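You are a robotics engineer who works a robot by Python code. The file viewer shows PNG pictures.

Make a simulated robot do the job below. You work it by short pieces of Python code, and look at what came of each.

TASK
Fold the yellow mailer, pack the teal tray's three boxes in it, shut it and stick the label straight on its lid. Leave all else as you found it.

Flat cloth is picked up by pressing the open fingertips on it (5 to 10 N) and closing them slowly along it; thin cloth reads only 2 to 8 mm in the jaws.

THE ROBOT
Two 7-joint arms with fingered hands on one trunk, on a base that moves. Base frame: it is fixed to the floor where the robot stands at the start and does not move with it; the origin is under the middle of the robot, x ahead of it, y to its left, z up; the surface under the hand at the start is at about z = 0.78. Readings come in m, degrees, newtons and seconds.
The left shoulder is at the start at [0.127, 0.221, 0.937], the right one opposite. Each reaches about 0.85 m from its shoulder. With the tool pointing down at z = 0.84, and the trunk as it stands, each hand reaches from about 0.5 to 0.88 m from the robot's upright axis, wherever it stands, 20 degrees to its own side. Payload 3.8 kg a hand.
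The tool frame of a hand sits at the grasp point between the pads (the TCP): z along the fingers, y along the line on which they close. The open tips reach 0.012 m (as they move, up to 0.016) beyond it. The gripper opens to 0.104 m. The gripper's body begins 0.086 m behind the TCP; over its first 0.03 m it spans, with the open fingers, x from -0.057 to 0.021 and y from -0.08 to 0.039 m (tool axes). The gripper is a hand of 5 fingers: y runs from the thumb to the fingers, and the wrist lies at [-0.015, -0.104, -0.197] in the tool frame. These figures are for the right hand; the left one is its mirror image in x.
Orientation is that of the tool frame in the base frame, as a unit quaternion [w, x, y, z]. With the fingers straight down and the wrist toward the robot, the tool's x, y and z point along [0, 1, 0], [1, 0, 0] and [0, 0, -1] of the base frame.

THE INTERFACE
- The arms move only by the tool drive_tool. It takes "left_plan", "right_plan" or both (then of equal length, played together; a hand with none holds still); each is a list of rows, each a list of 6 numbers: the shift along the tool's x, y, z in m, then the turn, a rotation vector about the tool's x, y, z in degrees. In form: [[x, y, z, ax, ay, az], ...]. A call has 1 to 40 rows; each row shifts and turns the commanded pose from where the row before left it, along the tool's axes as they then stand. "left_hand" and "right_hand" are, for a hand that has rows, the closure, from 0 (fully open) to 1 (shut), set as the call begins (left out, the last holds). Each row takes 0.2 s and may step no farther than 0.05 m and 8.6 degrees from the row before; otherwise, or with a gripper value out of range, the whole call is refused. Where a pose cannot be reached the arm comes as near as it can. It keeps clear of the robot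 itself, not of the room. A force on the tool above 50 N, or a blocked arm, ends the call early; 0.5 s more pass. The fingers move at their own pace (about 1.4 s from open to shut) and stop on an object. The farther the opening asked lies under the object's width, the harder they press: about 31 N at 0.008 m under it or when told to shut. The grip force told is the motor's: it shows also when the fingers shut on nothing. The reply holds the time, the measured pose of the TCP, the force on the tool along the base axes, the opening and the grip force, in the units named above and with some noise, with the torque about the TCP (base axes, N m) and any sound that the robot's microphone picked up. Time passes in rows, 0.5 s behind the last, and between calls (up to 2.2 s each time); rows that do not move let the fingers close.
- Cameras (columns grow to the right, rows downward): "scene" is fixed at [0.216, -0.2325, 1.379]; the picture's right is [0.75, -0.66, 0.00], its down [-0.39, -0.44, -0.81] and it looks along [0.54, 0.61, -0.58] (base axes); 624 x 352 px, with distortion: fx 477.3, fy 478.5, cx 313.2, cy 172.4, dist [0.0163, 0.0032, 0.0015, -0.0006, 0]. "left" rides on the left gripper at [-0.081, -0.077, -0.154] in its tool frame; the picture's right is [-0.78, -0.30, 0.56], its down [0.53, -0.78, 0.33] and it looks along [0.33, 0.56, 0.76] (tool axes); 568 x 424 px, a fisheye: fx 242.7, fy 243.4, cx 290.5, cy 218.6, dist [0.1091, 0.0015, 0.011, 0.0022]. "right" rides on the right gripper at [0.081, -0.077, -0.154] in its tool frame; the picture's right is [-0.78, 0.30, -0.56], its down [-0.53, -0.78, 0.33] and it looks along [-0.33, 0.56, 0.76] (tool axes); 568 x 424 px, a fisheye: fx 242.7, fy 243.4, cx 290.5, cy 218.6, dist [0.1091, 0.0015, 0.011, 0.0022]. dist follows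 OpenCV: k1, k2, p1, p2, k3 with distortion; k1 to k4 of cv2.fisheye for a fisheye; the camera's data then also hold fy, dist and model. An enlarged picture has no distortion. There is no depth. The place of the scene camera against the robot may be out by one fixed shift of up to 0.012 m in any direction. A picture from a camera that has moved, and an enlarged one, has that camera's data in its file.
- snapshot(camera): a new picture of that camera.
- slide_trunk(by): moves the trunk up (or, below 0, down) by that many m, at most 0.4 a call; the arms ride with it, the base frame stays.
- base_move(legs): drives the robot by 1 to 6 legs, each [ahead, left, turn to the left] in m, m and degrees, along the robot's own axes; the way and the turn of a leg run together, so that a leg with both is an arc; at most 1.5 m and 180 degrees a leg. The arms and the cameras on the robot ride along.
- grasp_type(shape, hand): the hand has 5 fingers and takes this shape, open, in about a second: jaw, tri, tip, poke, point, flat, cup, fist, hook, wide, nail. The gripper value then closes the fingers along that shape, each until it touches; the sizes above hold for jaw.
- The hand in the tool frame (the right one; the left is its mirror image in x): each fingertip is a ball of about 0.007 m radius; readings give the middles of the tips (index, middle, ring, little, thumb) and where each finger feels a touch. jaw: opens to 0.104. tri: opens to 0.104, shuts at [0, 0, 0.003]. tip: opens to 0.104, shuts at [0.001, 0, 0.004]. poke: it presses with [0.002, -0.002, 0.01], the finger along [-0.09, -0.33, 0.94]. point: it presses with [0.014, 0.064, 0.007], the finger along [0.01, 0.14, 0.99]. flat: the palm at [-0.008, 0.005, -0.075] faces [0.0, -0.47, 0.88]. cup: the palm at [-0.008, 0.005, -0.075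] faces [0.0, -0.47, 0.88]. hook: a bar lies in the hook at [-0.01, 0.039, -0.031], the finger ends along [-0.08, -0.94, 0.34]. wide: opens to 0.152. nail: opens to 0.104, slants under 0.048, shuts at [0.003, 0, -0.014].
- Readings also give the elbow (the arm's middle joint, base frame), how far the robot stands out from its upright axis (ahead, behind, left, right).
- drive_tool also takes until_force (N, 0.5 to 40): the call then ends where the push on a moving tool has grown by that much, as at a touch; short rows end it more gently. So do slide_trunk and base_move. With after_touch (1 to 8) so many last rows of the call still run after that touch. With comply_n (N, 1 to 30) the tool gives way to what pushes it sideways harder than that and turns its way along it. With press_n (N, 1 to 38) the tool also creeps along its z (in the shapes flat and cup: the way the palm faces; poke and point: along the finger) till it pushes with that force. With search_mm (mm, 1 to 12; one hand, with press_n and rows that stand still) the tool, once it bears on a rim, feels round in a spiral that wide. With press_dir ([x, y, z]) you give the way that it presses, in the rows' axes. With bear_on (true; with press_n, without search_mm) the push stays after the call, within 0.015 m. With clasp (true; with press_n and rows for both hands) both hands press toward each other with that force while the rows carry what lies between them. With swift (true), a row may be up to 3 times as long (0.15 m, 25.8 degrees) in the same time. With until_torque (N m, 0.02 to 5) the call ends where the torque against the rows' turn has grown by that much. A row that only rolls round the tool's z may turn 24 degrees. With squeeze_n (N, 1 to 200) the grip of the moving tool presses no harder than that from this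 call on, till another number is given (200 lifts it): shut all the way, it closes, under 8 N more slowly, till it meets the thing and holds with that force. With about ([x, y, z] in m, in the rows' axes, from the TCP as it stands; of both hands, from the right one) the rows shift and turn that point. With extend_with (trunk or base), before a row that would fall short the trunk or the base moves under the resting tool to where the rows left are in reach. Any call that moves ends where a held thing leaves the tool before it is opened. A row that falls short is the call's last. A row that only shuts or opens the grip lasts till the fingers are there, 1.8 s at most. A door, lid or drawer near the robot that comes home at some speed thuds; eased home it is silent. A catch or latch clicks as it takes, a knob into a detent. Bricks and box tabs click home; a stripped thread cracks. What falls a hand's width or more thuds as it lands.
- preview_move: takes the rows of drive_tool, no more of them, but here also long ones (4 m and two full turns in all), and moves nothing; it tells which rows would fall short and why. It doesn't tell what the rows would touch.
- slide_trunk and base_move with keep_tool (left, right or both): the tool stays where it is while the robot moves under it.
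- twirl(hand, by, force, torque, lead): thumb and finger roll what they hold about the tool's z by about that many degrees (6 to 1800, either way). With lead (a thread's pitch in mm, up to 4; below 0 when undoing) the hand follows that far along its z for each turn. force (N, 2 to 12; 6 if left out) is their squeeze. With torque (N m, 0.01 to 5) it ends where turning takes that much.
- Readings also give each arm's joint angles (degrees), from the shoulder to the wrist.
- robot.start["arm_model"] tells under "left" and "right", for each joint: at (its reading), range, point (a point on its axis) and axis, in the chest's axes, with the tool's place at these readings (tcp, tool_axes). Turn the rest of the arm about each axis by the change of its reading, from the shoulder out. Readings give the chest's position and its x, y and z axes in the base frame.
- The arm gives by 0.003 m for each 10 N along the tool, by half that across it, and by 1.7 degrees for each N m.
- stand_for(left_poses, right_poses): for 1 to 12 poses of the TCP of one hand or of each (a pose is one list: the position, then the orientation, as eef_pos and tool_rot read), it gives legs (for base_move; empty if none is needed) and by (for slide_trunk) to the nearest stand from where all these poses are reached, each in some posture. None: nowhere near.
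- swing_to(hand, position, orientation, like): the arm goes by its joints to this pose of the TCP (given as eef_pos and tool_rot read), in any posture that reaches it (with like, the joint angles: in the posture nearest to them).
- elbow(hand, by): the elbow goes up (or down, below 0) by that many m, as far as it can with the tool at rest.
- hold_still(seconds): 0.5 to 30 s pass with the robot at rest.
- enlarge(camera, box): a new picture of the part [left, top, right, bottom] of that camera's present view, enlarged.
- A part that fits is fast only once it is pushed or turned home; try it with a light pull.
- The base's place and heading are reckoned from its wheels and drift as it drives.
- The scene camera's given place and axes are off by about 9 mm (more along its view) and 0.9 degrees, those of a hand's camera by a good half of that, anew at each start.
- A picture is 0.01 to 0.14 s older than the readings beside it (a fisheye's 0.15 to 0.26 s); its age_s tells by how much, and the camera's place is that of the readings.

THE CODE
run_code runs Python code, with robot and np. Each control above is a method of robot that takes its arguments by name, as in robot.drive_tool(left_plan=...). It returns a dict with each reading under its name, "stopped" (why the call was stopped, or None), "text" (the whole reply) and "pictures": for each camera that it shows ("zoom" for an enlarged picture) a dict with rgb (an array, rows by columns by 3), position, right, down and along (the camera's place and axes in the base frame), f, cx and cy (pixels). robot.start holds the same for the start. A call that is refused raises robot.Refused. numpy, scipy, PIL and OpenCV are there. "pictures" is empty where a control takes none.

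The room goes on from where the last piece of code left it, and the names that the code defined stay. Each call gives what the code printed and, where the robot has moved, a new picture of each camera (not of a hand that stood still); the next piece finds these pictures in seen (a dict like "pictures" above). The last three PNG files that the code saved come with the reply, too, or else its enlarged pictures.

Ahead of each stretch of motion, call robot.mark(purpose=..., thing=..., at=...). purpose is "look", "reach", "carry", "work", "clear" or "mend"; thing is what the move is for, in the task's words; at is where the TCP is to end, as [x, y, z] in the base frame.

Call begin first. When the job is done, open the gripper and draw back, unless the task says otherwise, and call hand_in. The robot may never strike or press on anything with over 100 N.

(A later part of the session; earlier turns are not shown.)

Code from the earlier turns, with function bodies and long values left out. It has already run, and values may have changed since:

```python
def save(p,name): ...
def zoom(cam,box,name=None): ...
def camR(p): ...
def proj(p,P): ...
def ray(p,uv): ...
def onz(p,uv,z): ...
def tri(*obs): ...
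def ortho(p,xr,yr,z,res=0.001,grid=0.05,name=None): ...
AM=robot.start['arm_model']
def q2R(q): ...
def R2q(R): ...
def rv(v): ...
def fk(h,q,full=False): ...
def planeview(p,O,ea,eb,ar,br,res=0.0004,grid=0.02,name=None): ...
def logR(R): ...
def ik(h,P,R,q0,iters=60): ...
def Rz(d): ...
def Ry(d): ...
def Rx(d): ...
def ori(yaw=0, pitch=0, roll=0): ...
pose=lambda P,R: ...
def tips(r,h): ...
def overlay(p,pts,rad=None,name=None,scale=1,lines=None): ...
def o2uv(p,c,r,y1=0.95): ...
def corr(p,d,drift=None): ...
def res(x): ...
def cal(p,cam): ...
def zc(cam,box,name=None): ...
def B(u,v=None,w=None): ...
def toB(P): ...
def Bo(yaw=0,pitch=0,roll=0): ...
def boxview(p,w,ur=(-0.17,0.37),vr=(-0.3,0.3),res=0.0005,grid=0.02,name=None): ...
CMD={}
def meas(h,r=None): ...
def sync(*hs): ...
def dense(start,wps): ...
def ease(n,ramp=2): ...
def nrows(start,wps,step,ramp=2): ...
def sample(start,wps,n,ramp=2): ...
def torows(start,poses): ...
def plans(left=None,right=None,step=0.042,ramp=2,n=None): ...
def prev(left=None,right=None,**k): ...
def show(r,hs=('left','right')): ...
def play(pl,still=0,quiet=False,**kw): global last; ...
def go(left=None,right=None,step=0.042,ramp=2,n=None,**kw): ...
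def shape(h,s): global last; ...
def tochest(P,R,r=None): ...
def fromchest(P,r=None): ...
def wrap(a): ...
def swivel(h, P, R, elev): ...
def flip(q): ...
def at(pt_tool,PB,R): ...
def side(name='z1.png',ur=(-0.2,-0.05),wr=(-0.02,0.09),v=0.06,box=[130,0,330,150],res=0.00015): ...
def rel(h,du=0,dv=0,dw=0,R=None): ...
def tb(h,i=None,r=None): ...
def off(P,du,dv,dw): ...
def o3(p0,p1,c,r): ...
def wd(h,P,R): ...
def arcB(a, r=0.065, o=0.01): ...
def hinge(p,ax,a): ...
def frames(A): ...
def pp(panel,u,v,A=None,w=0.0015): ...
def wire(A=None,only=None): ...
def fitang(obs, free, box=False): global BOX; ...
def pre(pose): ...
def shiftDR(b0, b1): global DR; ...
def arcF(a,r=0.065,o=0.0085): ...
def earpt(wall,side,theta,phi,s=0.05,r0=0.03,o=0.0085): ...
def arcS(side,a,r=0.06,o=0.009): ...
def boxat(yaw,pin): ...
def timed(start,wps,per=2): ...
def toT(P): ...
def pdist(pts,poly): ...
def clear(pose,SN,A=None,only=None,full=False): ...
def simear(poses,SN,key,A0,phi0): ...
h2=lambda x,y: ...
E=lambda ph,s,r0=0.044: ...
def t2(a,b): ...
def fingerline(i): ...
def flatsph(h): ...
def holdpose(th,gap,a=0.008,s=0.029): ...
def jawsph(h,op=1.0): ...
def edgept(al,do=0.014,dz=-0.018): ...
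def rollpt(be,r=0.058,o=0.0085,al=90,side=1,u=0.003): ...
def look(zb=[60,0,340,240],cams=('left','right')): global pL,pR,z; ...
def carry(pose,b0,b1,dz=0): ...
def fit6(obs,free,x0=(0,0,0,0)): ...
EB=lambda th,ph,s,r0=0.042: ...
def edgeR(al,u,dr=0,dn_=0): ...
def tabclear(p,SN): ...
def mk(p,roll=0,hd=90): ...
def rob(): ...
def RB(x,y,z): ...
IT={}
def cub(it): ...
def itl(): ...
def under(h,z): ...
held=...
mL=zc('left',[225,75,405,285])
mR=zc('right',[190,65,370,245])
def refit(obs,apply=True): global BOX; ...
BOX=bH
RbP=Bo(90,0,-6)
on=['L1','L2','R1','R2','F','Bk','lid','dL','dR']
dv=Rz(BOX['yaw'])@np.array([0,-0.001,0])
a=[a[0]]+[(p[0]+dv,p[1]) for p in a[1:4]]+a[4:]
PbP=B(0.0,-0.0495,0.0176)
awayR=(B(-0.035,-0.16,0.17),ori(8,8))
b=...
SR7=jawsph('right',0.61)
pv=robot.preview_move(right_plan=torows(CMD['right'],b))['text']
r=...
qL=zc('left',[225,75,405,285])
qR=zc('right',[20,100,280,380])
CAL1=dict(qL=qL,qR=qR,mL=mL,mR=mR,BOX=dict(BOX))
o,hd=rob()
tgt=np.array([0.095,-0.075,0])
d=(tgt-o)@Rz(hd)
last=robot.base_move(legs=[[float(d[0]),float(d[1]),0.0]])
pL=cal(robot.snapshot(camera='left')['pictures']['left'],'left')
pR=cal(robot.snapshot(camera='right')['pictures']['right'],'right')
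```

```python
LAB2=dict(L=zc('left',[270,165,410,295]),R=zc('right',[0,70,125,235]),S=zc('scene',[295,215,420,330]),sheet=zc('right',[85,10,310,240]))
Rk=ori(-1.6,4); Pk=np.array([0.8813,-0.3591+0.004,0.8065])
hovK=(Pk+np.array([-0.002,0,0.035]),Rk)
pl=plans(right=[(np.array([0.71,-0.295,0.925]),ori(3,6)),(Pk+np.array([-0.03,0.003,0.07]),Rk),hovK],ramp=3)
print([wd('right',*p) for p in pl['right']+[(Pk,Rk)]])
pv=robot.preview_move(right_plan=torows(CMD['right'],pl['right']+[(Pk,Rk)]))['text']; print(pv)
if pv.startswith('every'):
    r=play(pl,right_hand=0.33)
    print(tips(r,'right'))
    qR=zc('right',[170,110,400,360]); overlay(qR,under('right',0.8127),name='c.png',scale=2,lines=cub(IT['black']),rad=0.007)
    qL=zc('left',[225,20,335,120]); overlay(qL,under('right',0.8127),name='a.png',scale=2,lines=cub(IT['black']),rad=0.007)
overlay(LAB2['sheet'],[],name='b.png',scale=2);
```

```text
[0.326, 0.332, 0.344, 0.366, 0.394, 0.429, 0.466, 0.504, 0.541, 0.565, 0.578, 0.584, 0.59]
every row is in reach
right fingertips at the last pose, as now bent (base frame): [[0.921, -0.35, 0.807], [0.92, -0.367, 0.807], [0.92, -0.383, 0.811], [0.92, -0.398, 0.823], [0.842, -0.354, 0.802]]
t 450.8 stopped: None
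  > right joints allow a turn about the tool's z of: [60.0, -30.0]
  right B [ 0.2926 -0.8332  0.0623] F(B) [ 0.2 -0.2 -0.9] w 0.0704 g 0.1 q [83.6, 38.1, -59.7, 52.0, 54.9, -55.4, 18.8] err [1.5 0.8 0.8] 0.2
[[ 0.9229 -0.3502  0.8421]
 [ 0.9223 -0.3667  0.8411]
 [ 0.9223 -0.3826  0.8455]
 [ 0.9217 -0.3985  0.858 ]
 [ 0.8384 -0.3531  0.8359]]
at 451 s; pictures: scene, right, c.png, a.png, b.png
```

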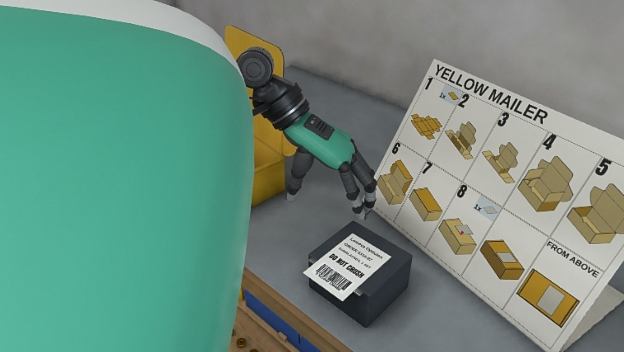

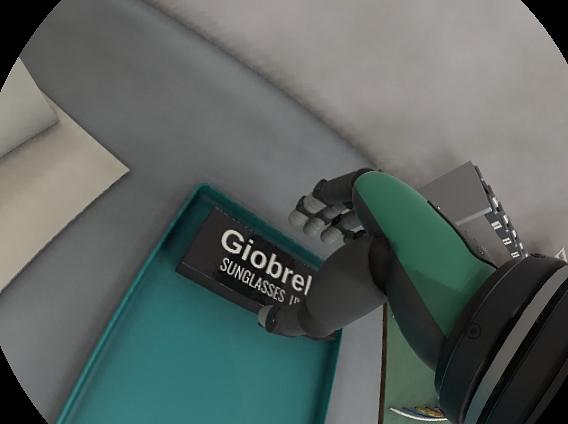

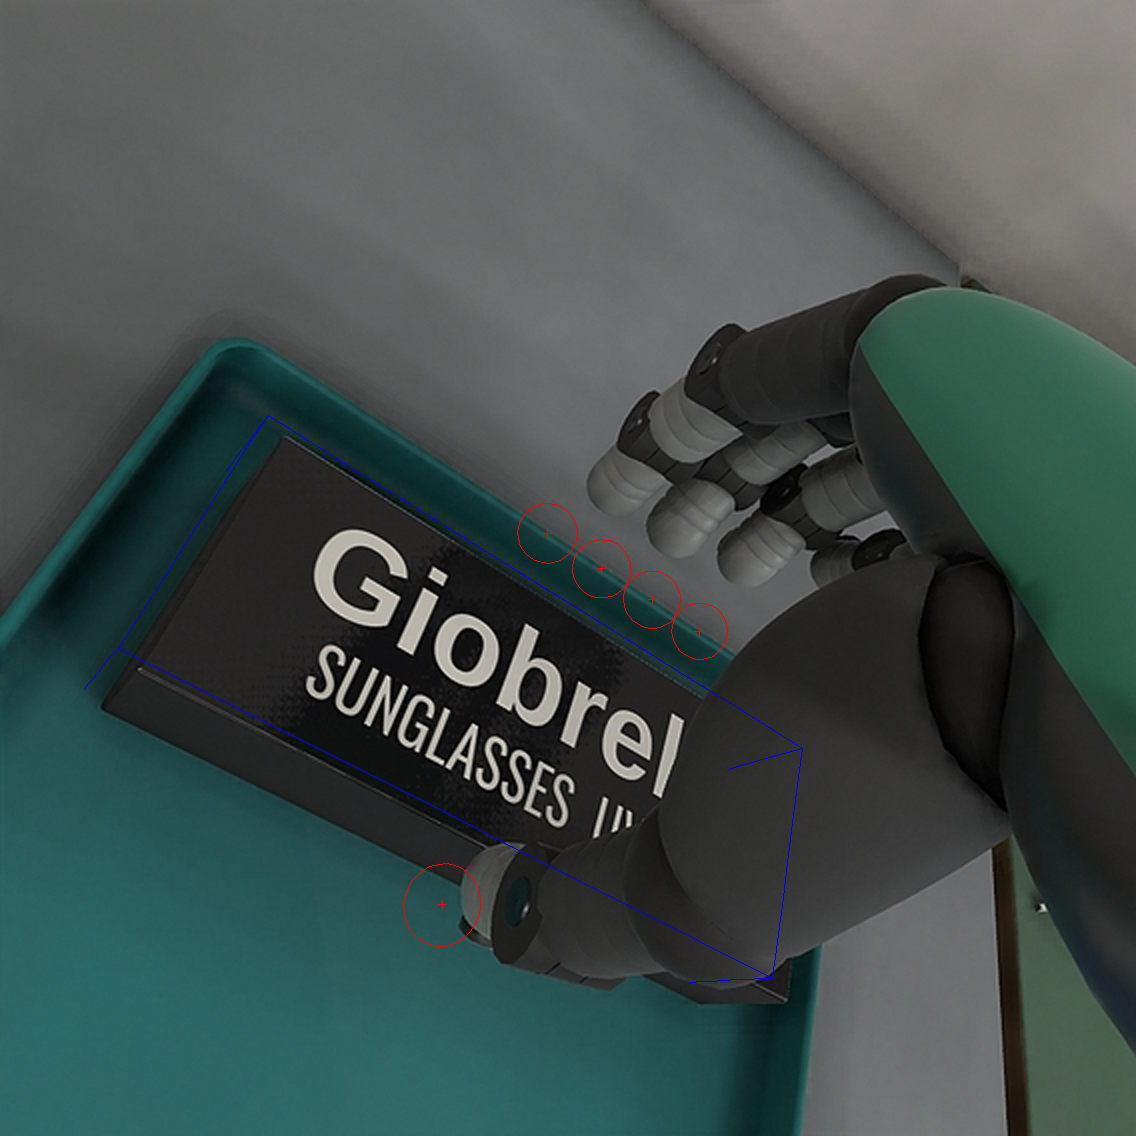

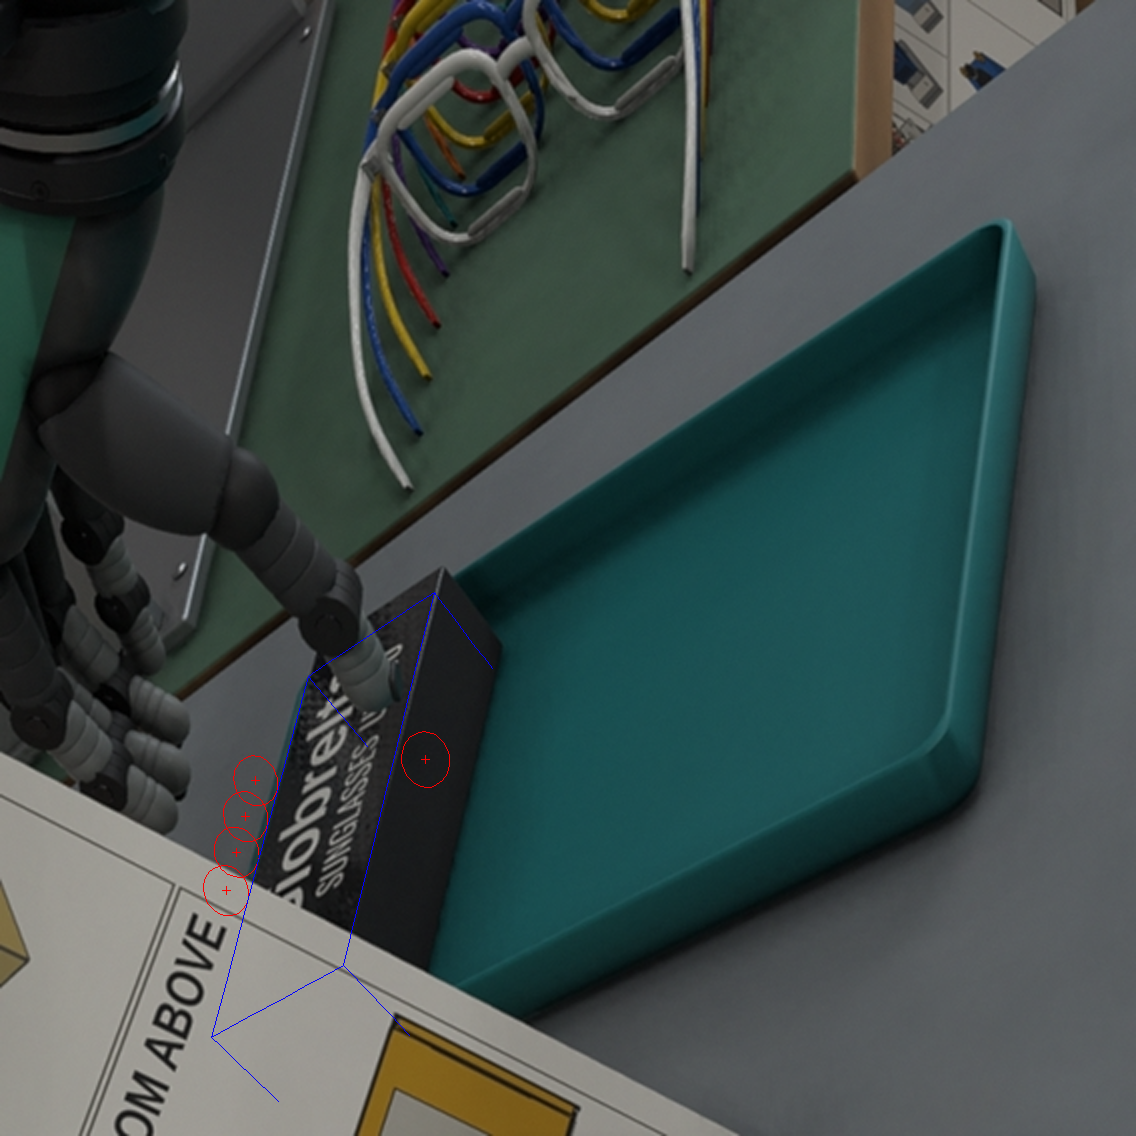

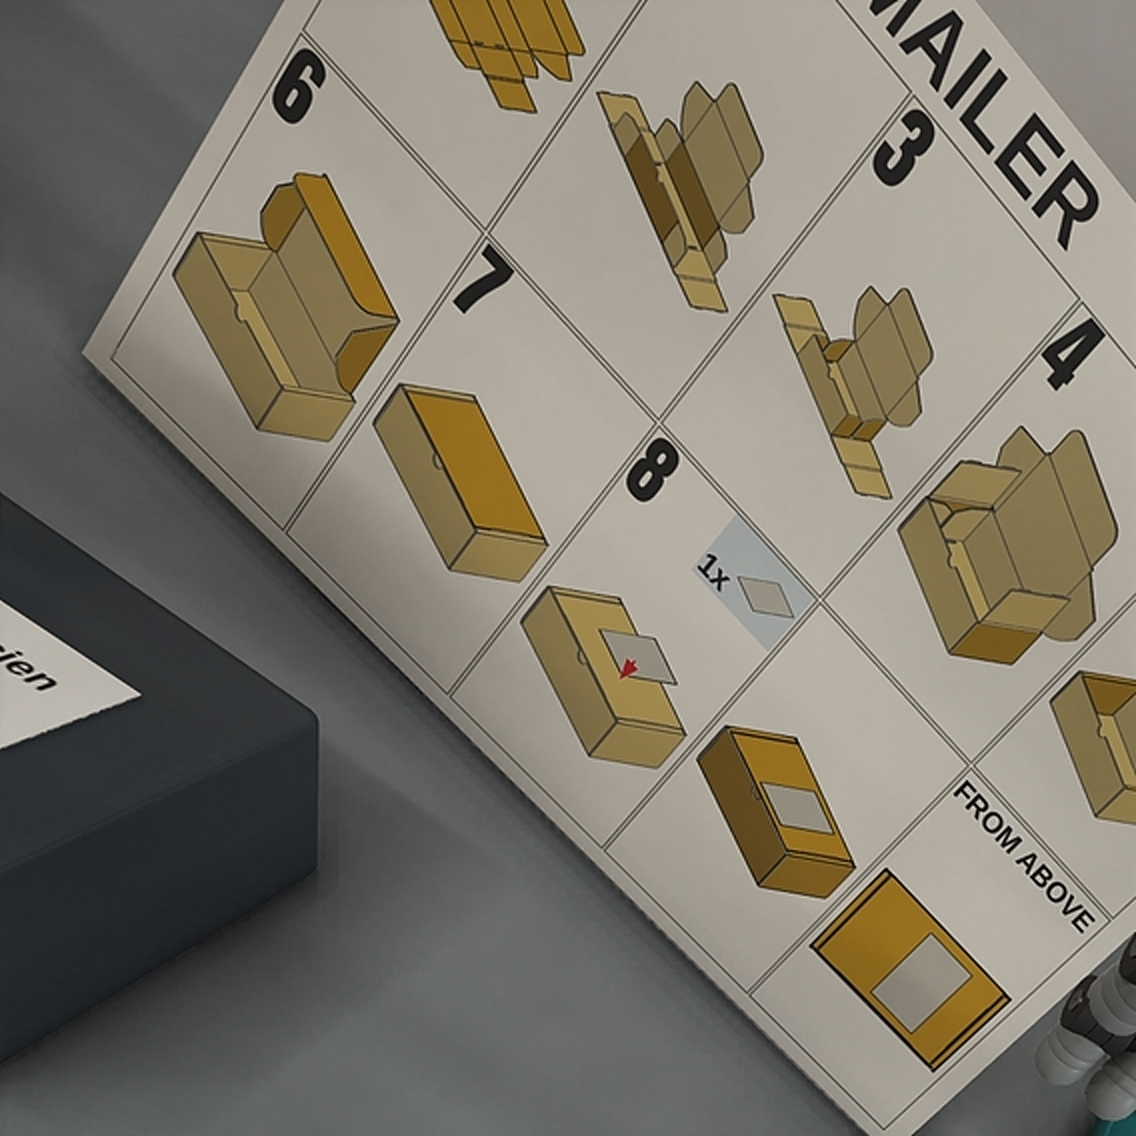

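```python
c1=onz(qR,h2(286,436),0.8127); c2=onz(qR,h2(139,668),0.8127); c3=onz(qR,h2(700,692),0.8127); c4=onz(qL,h2(443,568),0.8127); print(c1,c2,c3,c4)
yk=np.degrees(np.arctan2(c1[1]-c3[1],c1[0]-c3[0]))-90; print(yk)
ck=(c1+c2)/2+Rz(yk)@np.array([0,-0.1545/2,0]); print(ck)
IT['black'].update(c=ck,yaw=yk)
Rk=ori(yk,3); Pk=np.array([ck[0]-0.001,ck[1]+0.003,0.8068])
r=go(right=[(Pk+[0,0,0.018],Rk),(Pk,Rk)],step=0.016)
r=play({'right':[]},still=2,right_hand=1.0,squeeze_n=14)
print(r['right_fingertips'])
qR=zc('right',[170,110,400,360]); overlay(qR,[],name='c.png',scale=2,lines=cub(IT['black']));
```

```text
[ 0.9092 -0.2878  0.8127] [ 0.854  -0.2857  0.8127] [ 0.9061 -0.4022  0.8127] [ 0.8492 -0.4451  0.8127]
-1.5334256328904132
[ 0.8795 -0.364   0.8127]
t 452.0 stopped: None
  > right joints allow a turn about the tool's z of: [60.0, -30.0]
  right B [ 0.291  -0.8393  0.0287] F(B) [-0.8 -0.2 -0.6] w 0.0704 g 0.1 q [81.0, 36.8, -59.5, 48.6, 54.9, -52.0, 17.1] err [0.4 0.6 1.9] 0.4
t 453.5 stopped: None
  > left_mean force: [0.11, 0.34, 0.11]
  > right_mean force: [-0.33, -0.08, 0.08]
  > right_touch: [[0.0059, 0.0257, 0.0043], [-0.0107, 0.0249, 0.0042], [-0.0266, 0.0235, 0.0], -, [0.0001, -0.0315, 0.0031]]
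  > right joints allow a turn about the tool's z of: [60.0, -30.0]
  right B [ 0.2909 -0.8393  0.0287] F(B) [-1.4 -0.4 -0.2] w 0.0494 g 13.5 q [81.0, 36.8, -59.5, 48.6, 54.9, -52.0, 17.2] err [0.3 0.6 1.9] 0.3
[[0.0067, 0.0305, 0.0035], [-0.011, 0.0303, 0.0033], [-0.0268, 0.0316, 0.0001], [-0.0423, 0.0267, -0.0126], [0.0008, -0.0354, 0.0038]]
at 453 s; pictures: scene, right, c.png
```

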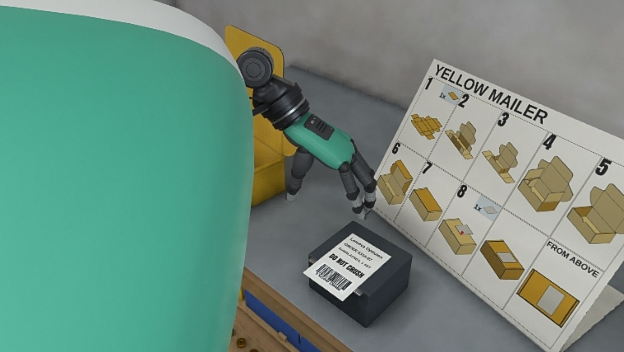

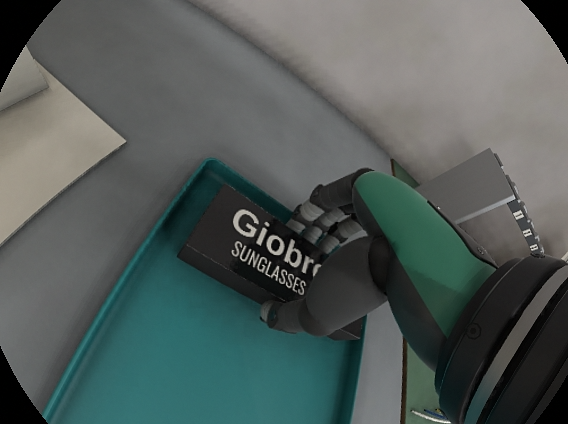

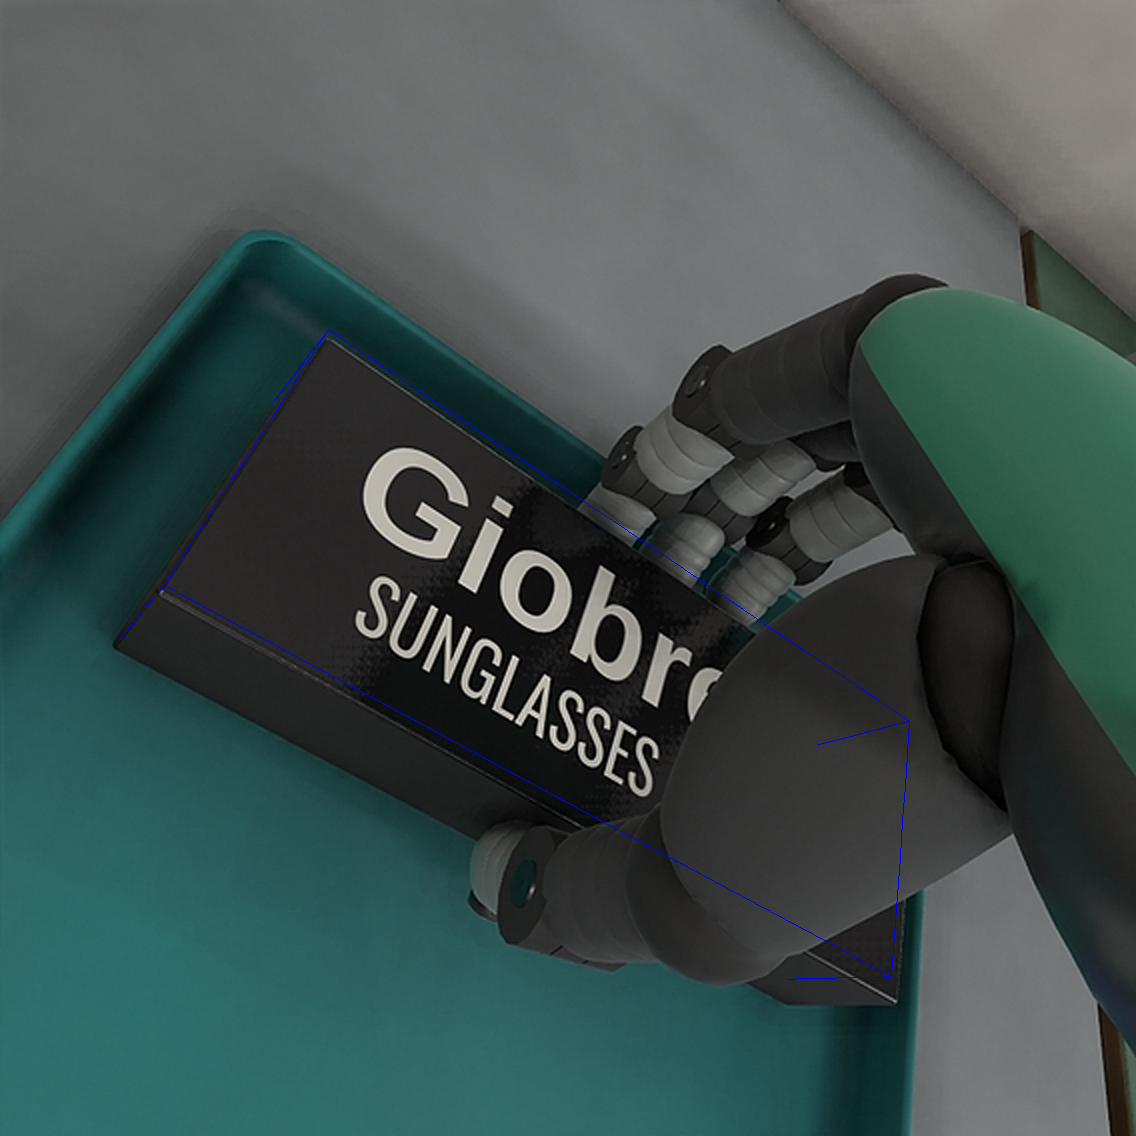

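```python
PkG=meas('right')
IT['black']['b']=0.157
GK=(PkG[1].T@(IT['black']['c']+np.array([-0.001,-0.0015,0])-PkG[0]), PkG[1].T@Rz(IT['black']['yaw']))
print(AM['right']['range'],AM['left']['range'])
print(last['chest position'],last['chest axes'])
```

```text
[[-66.0, 170.0], [-23.0, 147.0], [-147.0, 147.0], [2.0, 144.0], [-164.0, 164.0], [-115.0, 115.0], [-172.0, 172.0]] [[-66.0, 170.0], [-23.0, 147.0], [-147.0, 147.0], [2.0, 144.0], [-164.0, 164.0], [-115.0, 115.0], [-172.0, 172.0]]
[0.1301, -0.0605, 1.091] [[0.9728, 0.0798, -0.2173], [-0.0817, 0.9967, 0.0], [0.2166, 0.0177, 0.9761]]
at 453 s; pictures: none, as the robot has not moved
```

```python
def HS(h,psi,tilt=0,spin=0):
    # handshake pose: fingers along heading psi (inward), tilted down by tilt; spin turns the palm downward
    s=1 if h=='right' else -1
    a=np.radians(s*psi); t=np.radians(tilt)
    z=np.array([np.cos(a)*np.cos(t),np.sin(a)*np.cos(t),-np.sin(t)]); y=s*np.array([np.sin(a),-np.cos(a),0]); x=np.cross(y,z)
    return Rz(BOX['yaw'])@np.column_stack([x,y,z])@Rz(-s*spin)
def tochest(pose,stand=None):
    P,R=pose
    if stand is not None:
        o,hd=rob(); Rd=Rz(hd-stand[1]); P=o+Rd@(P-stand[0]); R=Rd@R
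    A=np.array(last['chest axes']); return A@(P-np.array(last['chest position'])),A@R
def chain(h,poses,stand=None,q0=None,pr=True):
    q=np.array(last[h+'_joint angles'] if q0 is None else q0,float)
    for p in poses:
        q,e,a,m=ik(h,*tochest(p,stand),q,iters=80)
        if pr: print(h[0],np.round(toB(p[0]),3),np.round(q).astype(int),'err',round(e*1000,1),round(a,1),'margin',round(m))
    return q
ST=(np.array([0.045,0.44,0]),4.5)
MID=np.array([-0.003,0.059,0.0035]); MIDL=MID*[-1,1,1]
print('R flap')
chain('right',[at([0,0,0],(0,0,0.04),Bo(0,3))]+[at(MID,p,HS('right',45,20)) for p in [(0.10,-0.165,0.17),(0.03,-0.11,0.165),(0.068,-0.05,0.165)]]+[at([0,0,0],(0.094,0.04,0.215),Bo(0,5))],ST)
print('R tuck')
chain('right',[at([0,0,0],(0.11,0.0,0.27),Bo(0,10)),at([0,0,0],(0.04,0.0,0.235),Bo(0,10)),at([0,0,0],(-0.03,0.0,0.19),Bo(0,30)),at([0,0,0],(-0.07,0.0,0.11),Bo(0,50)),at([0,0,0],(-0.05,0.0,0.09),Bo(0,20))],ST)
print('L')
chain('left',[at([0,0,0],(0.094,-0.04,0.215),Bo(0,5))]+[at(MIDL,p,HS('left',45,20)) for p in [(0.10,0.165,0.17),(0.03,0.11,0.165),(0.068,0.05,0.165),(0.083,0.0,0.205)]],ST)
```

```text
R flap
r [0.   0.   0.04] [ 85  21 -82  95  35 -86  80] err 0.0 0.0 margin 29
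r [ 0.057 -0.125  0.174] [ 30  19 -21 122  -9 -64 109] err 0.0 0.0 margin 22
r [-0.013 -0.07   0.169] [ 20   7 -27 131 -25 -68 106] err 0.0 0.0 margin 13
r [ 0.025 -0.01   0.169] [ 32   3 -34 116 -29 -69 112] err 0.0 0.0 margin 26
r [0.094 0.04  0.215] [102   4 -71  62  43 -86  60] err 0.0 0.0 margin 27
R tuck
r [ 0.11 -0.    0.27] [111  12 -78  67  51 -83  60] err 0.0 0.0 margin 32
r [0.04  0.    0.235] [115  20 -88  89  56 -85  76] err 0.0 0.0 margin 30
r [-0.03  0.    0.19] [110  23 -95 116  29 -97  98] err 0.0 0.0 margin 18
r [-0.07  0.    0.11] [ 41  16 -67 119 -51 -87  67] err 0.0 0.0 margin 25
r [-0.05  0.    0.09] [ 38   1 -45 114 -25 -95  44] err 0.0 0.0 margin 20
L
l [ 0.094 -0.04   0.215] [107   9 -79  67  57 -75  52] err 0.0 0.0 margin 32
l [0.057 0.125 0.174] [ 40  35 -26 112  16 -49 107] err 0.0 0.0 margin 32
l [-0.013  0.07   0.169] [ 24  19 -19 128   4 -59  97] err 0.0 0.0 margin 16
l [0.025 0.01  0.169] [ 32  10 -28 118  -5 -59 100] err 0.0 0.0 margin 26
l [ 0.04  -0.04   0.209] [ 43   6 -35 113  -8 -66 106] err 0.0 0.0 margin 29
at 453 s; pictures: none, as the robot has not moved
```

```python
hd=rob()[1]
carK=(RB(0.555,-0.15,0.93),ori(-2,3))
robot.mark(purpose='carry',thing='black box (sunglasses)',at=[float(v) for v in B(-0.003,0,0.04)])
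pl=plans(right=[(Pk+np.array([-0.004,0,0.04]),Rk),(np.array([0.80,-0.335,0.90]),Rk),(np.array([0.715,-0.265,0.925]),Rk),carK],ramp=3)
pv=robot.preview_move(right_plan=torows(CMD['right'],pl['right']))['text']; print(pv)
if pv.startswith('every'):
    r=play(pl)
    qR=zc('right',[170,110,400,360]); overlay(qR,[],name='c.png',scale=2,lines=held('right',GK,IT['black']))
    qL=zc('left',[225,20,335,120]); overlay(qL,[],name='a.png',scale=2)
```

```text
every row is in reach
right fingertips at the last pose, as now bent (base frame): [[0.693, -0.164, 0.929], [0.693, -0.181, 0.929], [0.693, -0.197, 0.933], [0.687, -0.212, 0.944], [0.627, -0.167, 0.926]]
t 456.4 stopped: None
  > right_touch: [[0.0061, 0.0256, 0.0039], [-0.0109, 0.024, 0.0031], [-0.0269, 0.0246, 0.0015], -, [-0.0003, -0.0315, 0.0033]]
  > right joints allow a turn about the tool's z of: [120.0, -210.0]
  right B [ 0.0676 -0.6579  0.1518] F(B) [-0.1  0.3 -0.5] w 0.047 g 13.8 q [83.3, 48.7, -61.7, 116.8, 47.2, -91.5, 64.1] err [1.6 0.7 1.8] 0.3
at 456 s; pictures: scene, right, c.png, a.png
```

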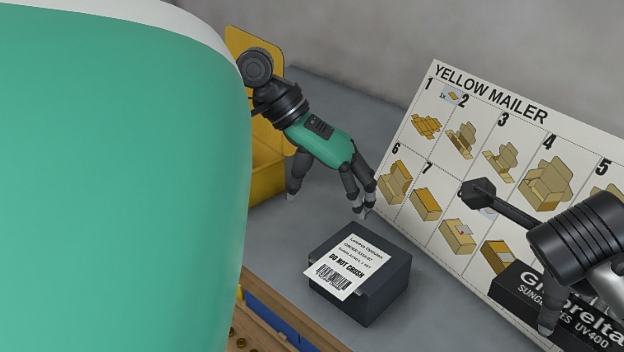

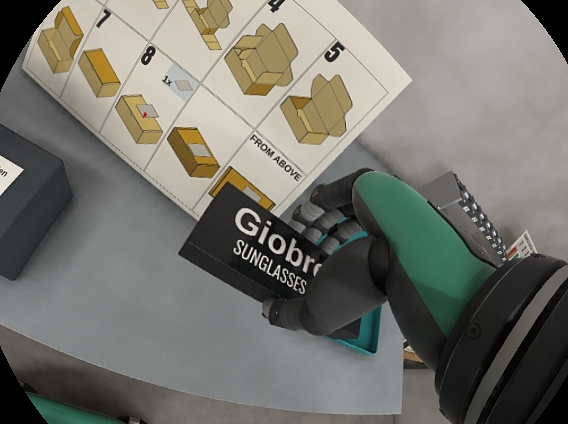

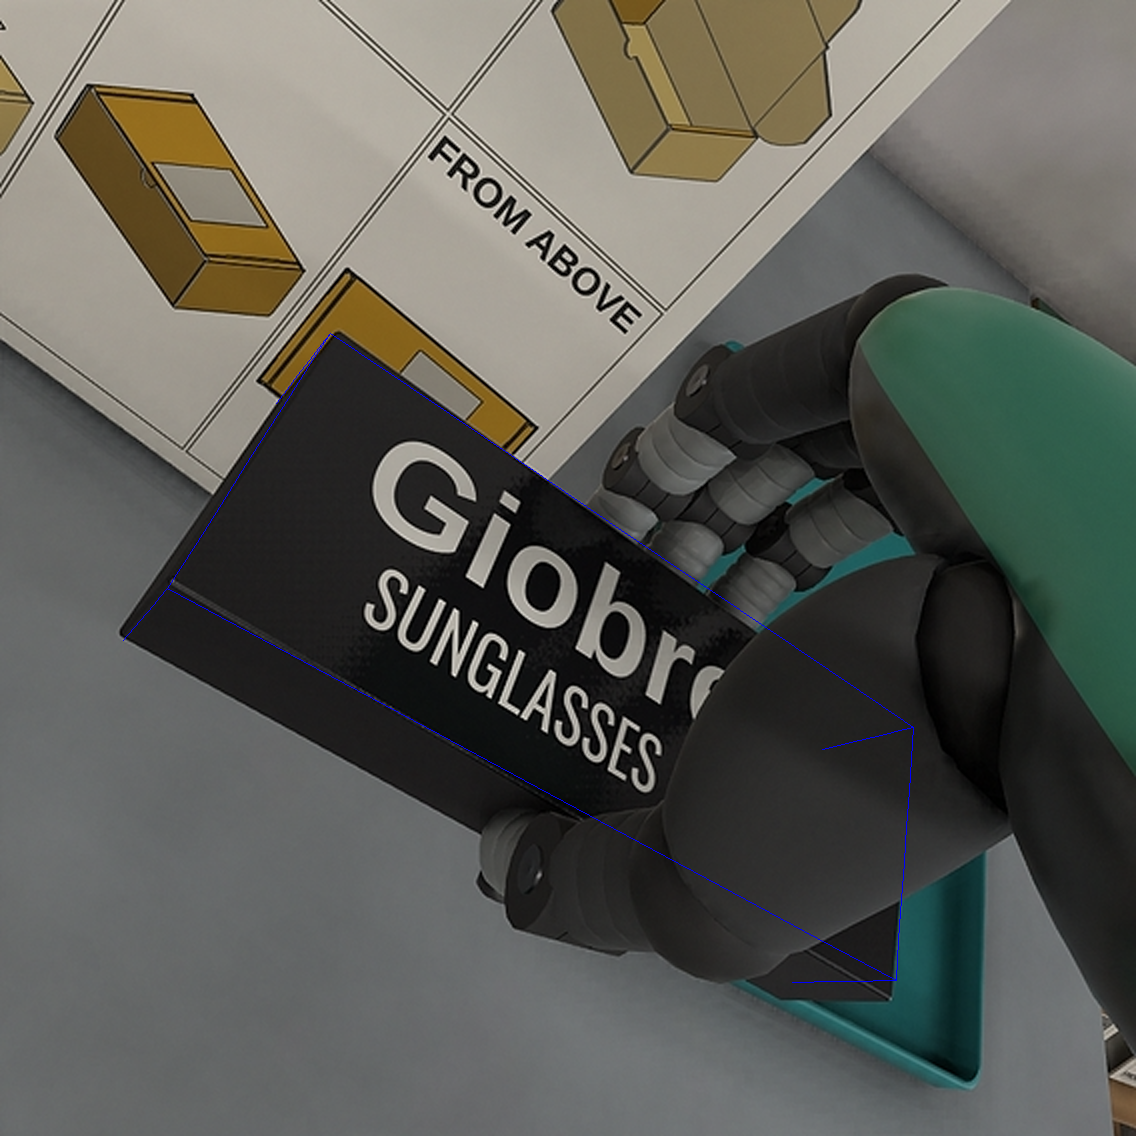

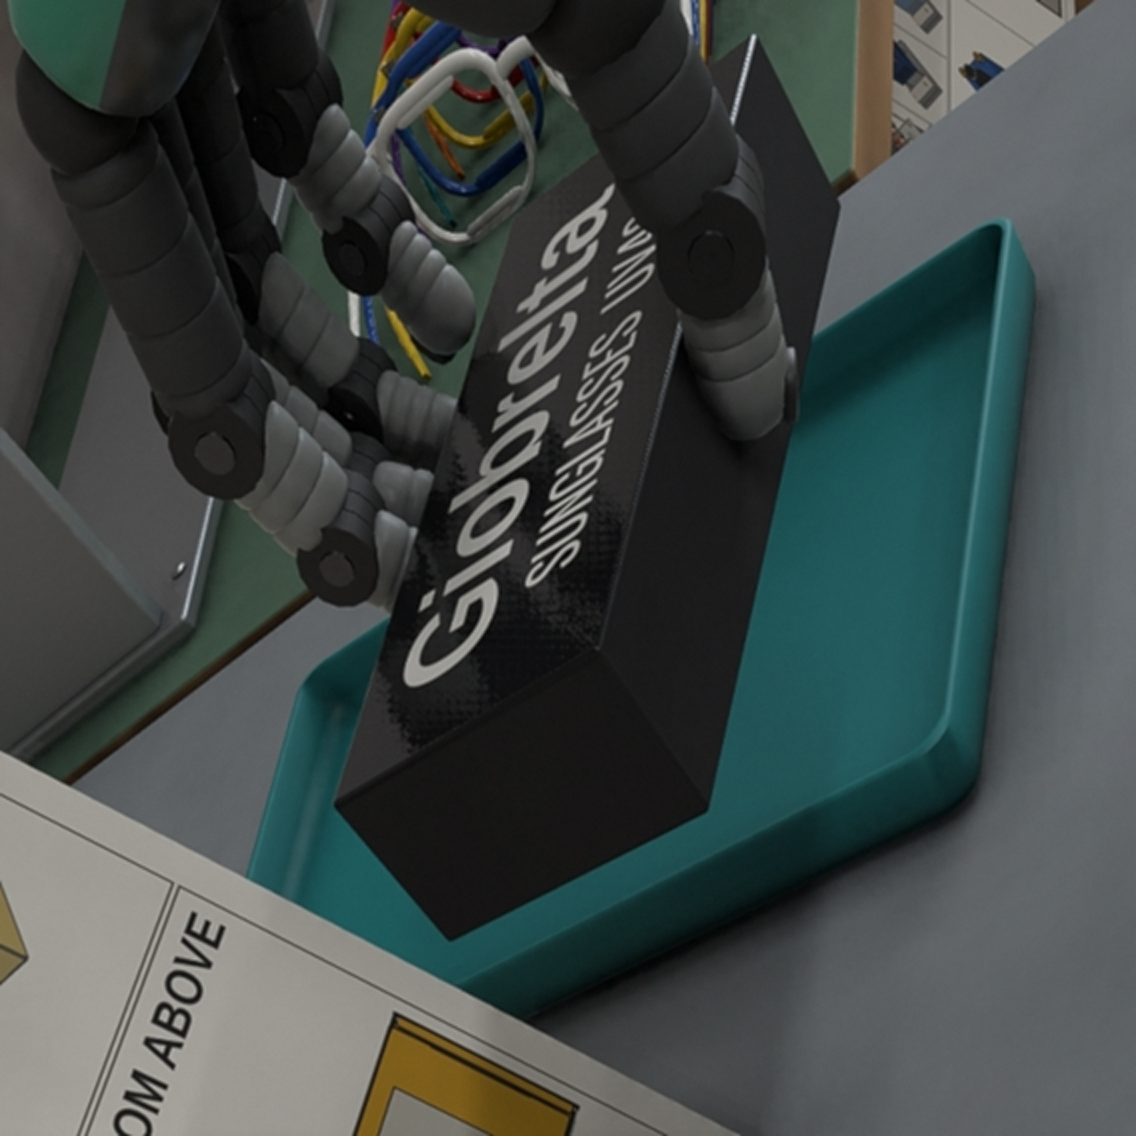

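```python
o,hd=rob()
tgt=np.array([0.035,0.44,0]); d=(tgt-o)@Rz(hd); print(d)
last=robot.base_move(legs=[[float(d[0]),float(d[1]),0.0]])
sync('left','right'); show(last); print(rob())
mL=zc('left',[215,75,395,285]); overlay(mL,[],name='a.png',scale=2,lines=wire(only=['F']))
mR=zc('right',[40,70,300,330]); overlay(mR,[],name='c.png',scale=2,lines=wire(only=['F']))
mS=zc('scene',[145,100,300,225]); overlay(mS,[],name='b.png',scale=2,lines=wire(only=['F']));
```

```text
[-0.0231  0.5065  0.    ]
t 459.8 stopped: None
  > right_touch: [[0.0061, 0.0238, 0.0043], [-0.0095, 0.0243, 0.0042], [-0.0271, 0.0242, 0.0], -, [0.0002, -0.0317, 0.0021]]
  left B [-0.1009  0.1602  0.1493] F(B) [0.1 0.  0. ] w 0.0976 g 0.0 q [86.1, 61.7, -63.5, 104.4, 102.8, -69.3, -28.5] err [0. 0. 0.] 0.0
  right B [-0.0256 -0.1613  0.1514] F(B) [ 1.2 -0.7 -0.5] w 0.047 g 14.2 q [83.3, 48.7, -61.7, 116.8, 47.3, -91.5, 64.1] err [0. 0. 0.] 0.0
(array([0.0304, 0.4368, 0.    ]), 4.6)
at 460 s; pictures: scene, right, left, a.png, c.png, b.png
```

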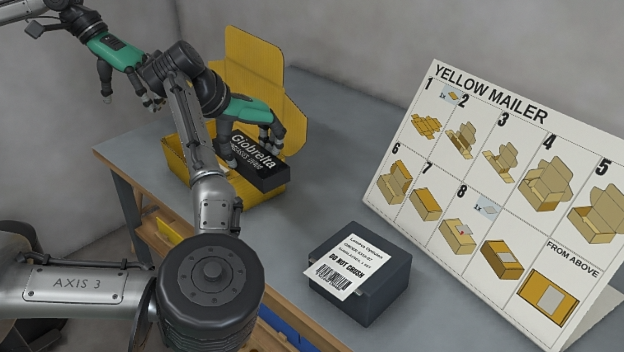

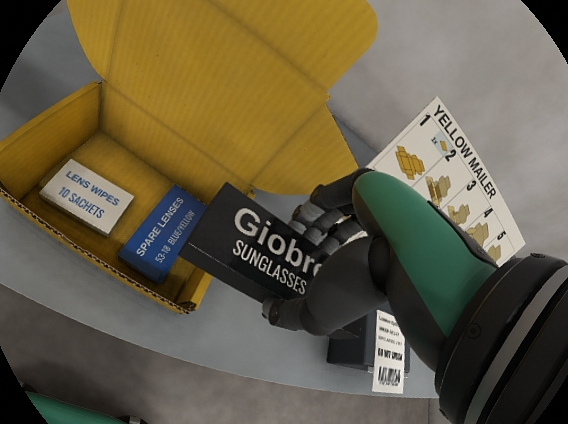

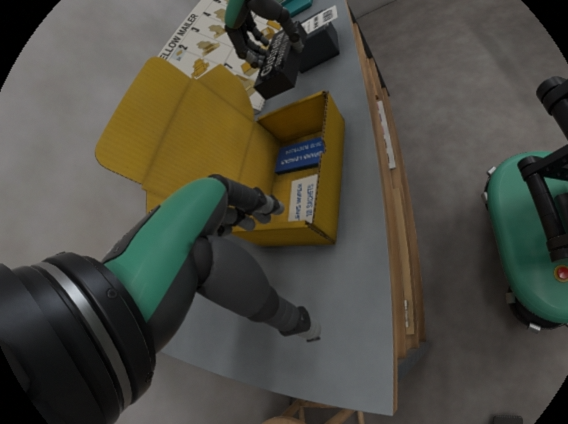

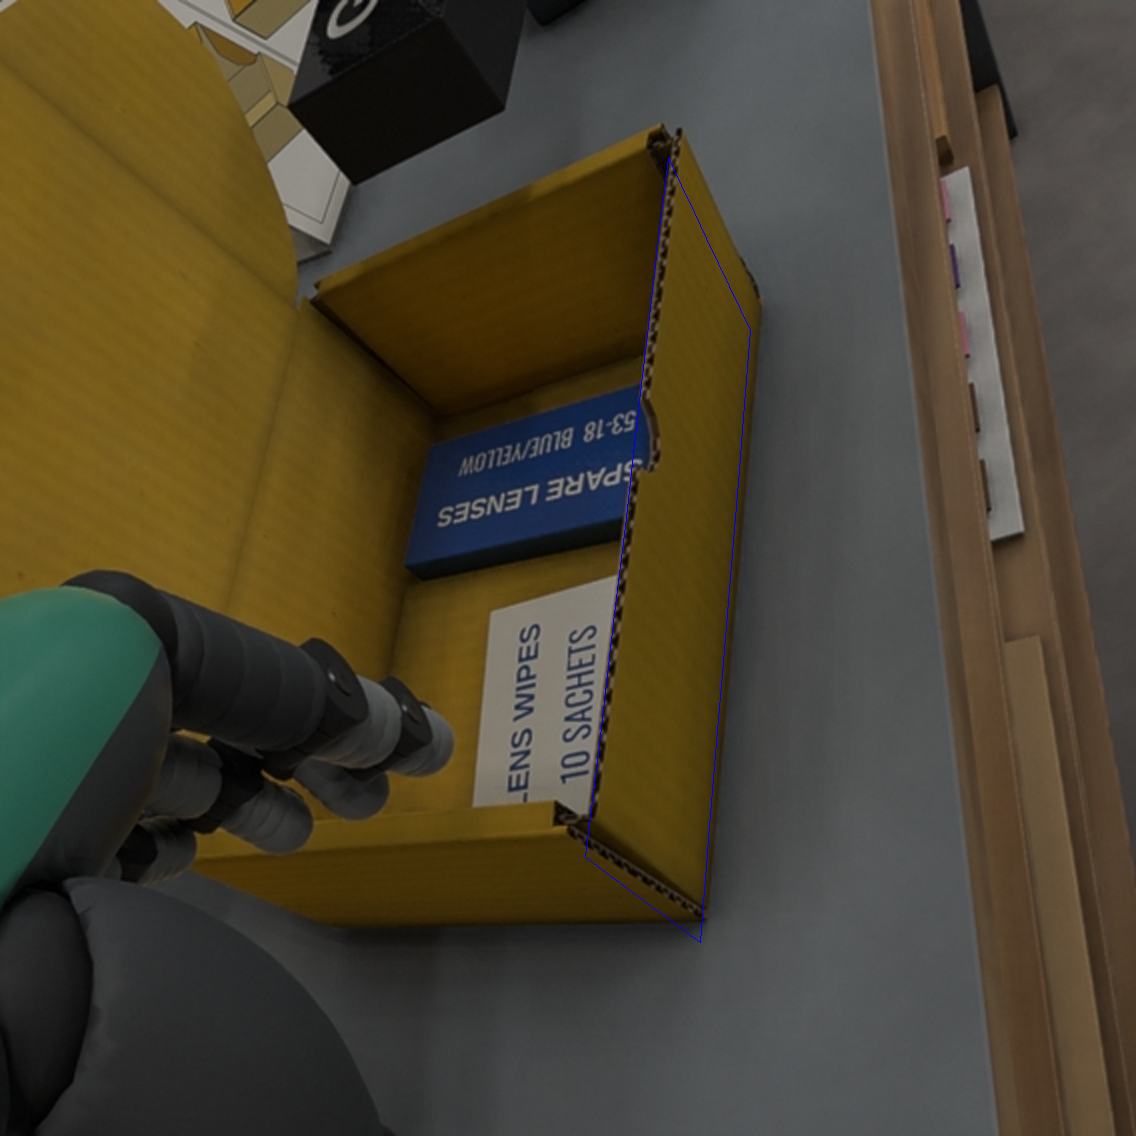

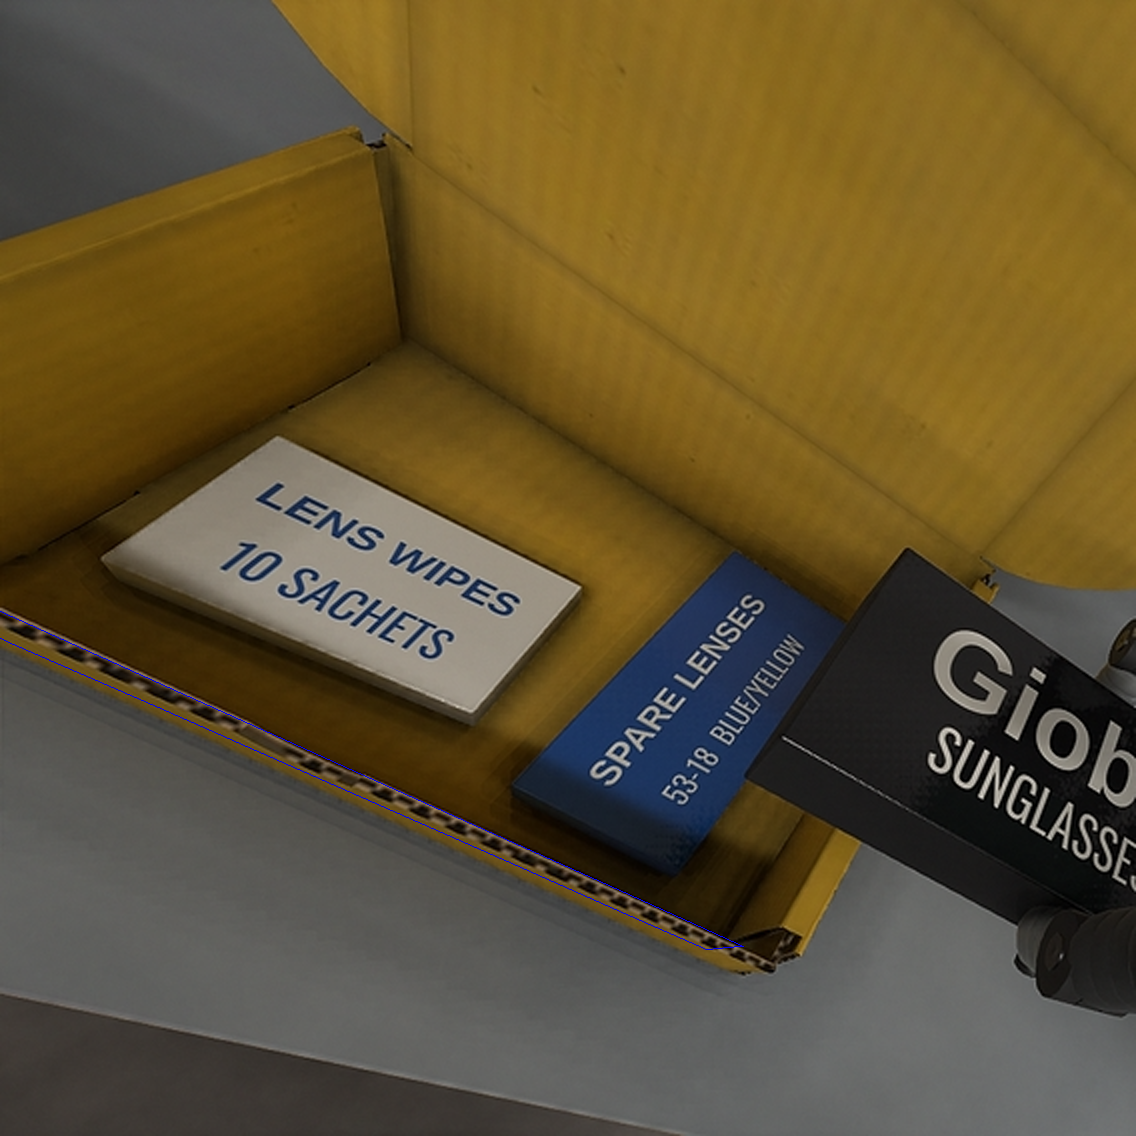

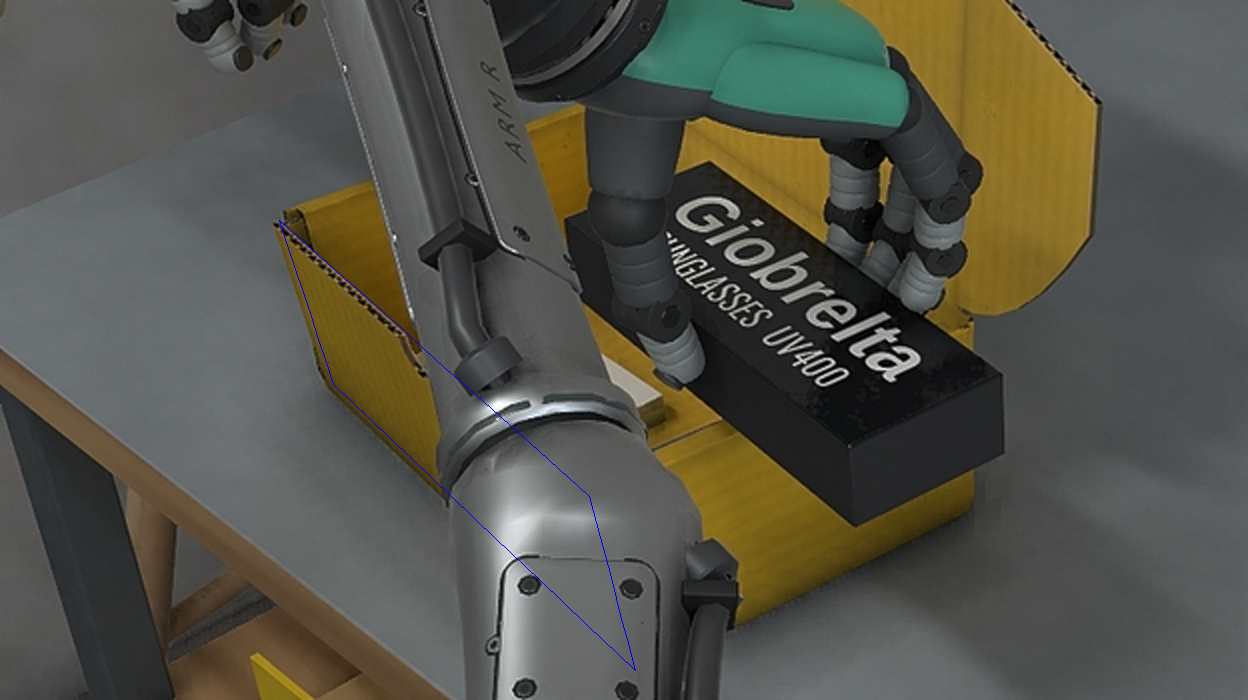

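```python
obL=[(mL,h2(590,820),'FtL'),(mL,h2(679,130),'FtR'),(mL,h2(555,803),'rollL'),(mL,h2(647,141),'rollR'),(mL,h2(635,470),'nL'),(mL,h2(644,398),'nR'),(mL,h2(704,915),'botFL'),(mL,h2(760,300),'botFR'),(mL,h2(441,416),'floorBR')]
obR=[(mR,h2(772,968),'FtR'),(mR,h2(778,928),'rollR'),(mR,h2(406,342),'floorBL'),(mR,h2(243,722),'nL'),(mR,h2(340,770),'nR')]
bL=refit(obL,False); bR=refit(obR,False)
b0=dict(BOX); refit(obL+obR); shiftDR(b0,BOX); print(BOX)
print('lid hinge R',toB(tri((mL,h2(297,304)),(mR,h2(981,560)))[0]),tri((mL,h2(297,304)),(mR,h2(981,560)))[1])
print('roll back R',toB(tri((mL,h2(316,284)),(mR,h2(998,588)))[0]))
print('lid hinge L',toB(onz(mR,h2(411,148),0.78+0.079)))
for nm,a,b in [('white BR',(490,611),(582,587)),('blue BL',(405,564),(735,551))]:
    X,e=tri((mL,h2(*a)),(mR,h2(*b))); print(nm,toB(X),e)
print([np.round(toB(onz(mR,h2(*uv),0.7955))*1000) for uv in [(277,436),(101,558),(473,713),(512,785),(680,862)]])
lR=zc('right',[60,0,385,200]); overlay(lR,[],name='c.png',scale=2,lines=wire(only=['lid','tuck','dL','dR']))
lL=zc('left',[90,45,275,230]); overlay(lL,[],name='a.png',scale=2,lines=wire(only=['lid','tuck','dL','dR']))
lS=zc('scene',[195,15,320,165]); overlay(lS,[],name='b.png',scale=2,lines=wire(only=['lid','tuck','dL','dR']));
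```

```text
shift [ -0.0697 -10.9973  -0.5426] res [0.8 0.3 0.5 0.4 0.1 0.4 1.8 2.  0.6]
shift [ 0.2875 -9.4743 -0.8447] res [1.3 0.5 2.7 1.  3. ]
shift [ -0.0962 -10.3005  -0.6305] res [0.2 0.2 1.3 0.4 0.7 1.  2.6 1.5 0.4 0.6 1.6 2.  1.  4.1]
{'c': array([0.6284, 0.4815, 0.78  ]), 'yaw': np.float64(-3.37632023194078)}
lid hinge R [ 0.0769 -0.1036  0.0824] [0.0001, 0.0001]
roll back R [ 0.074  -0.1153  0.0783]
lid hinge L [0.0798 0.1048 0.079 ]
white BR [0.0149 0.0028 0.0156] [0.0, 0.0]
blue BL [ 0.061  -0.0263  0.0157] [0.0003, 0.0003]
[array([ 7., 92., 15.]), array([-47.,  88.,  15.]), array([-39.,  -2.,  15.]), array([-53., -24.,  15.]), array([-51., -78.,  15.])]
at 460 s; pictures: c.png, a.png, b.png
```

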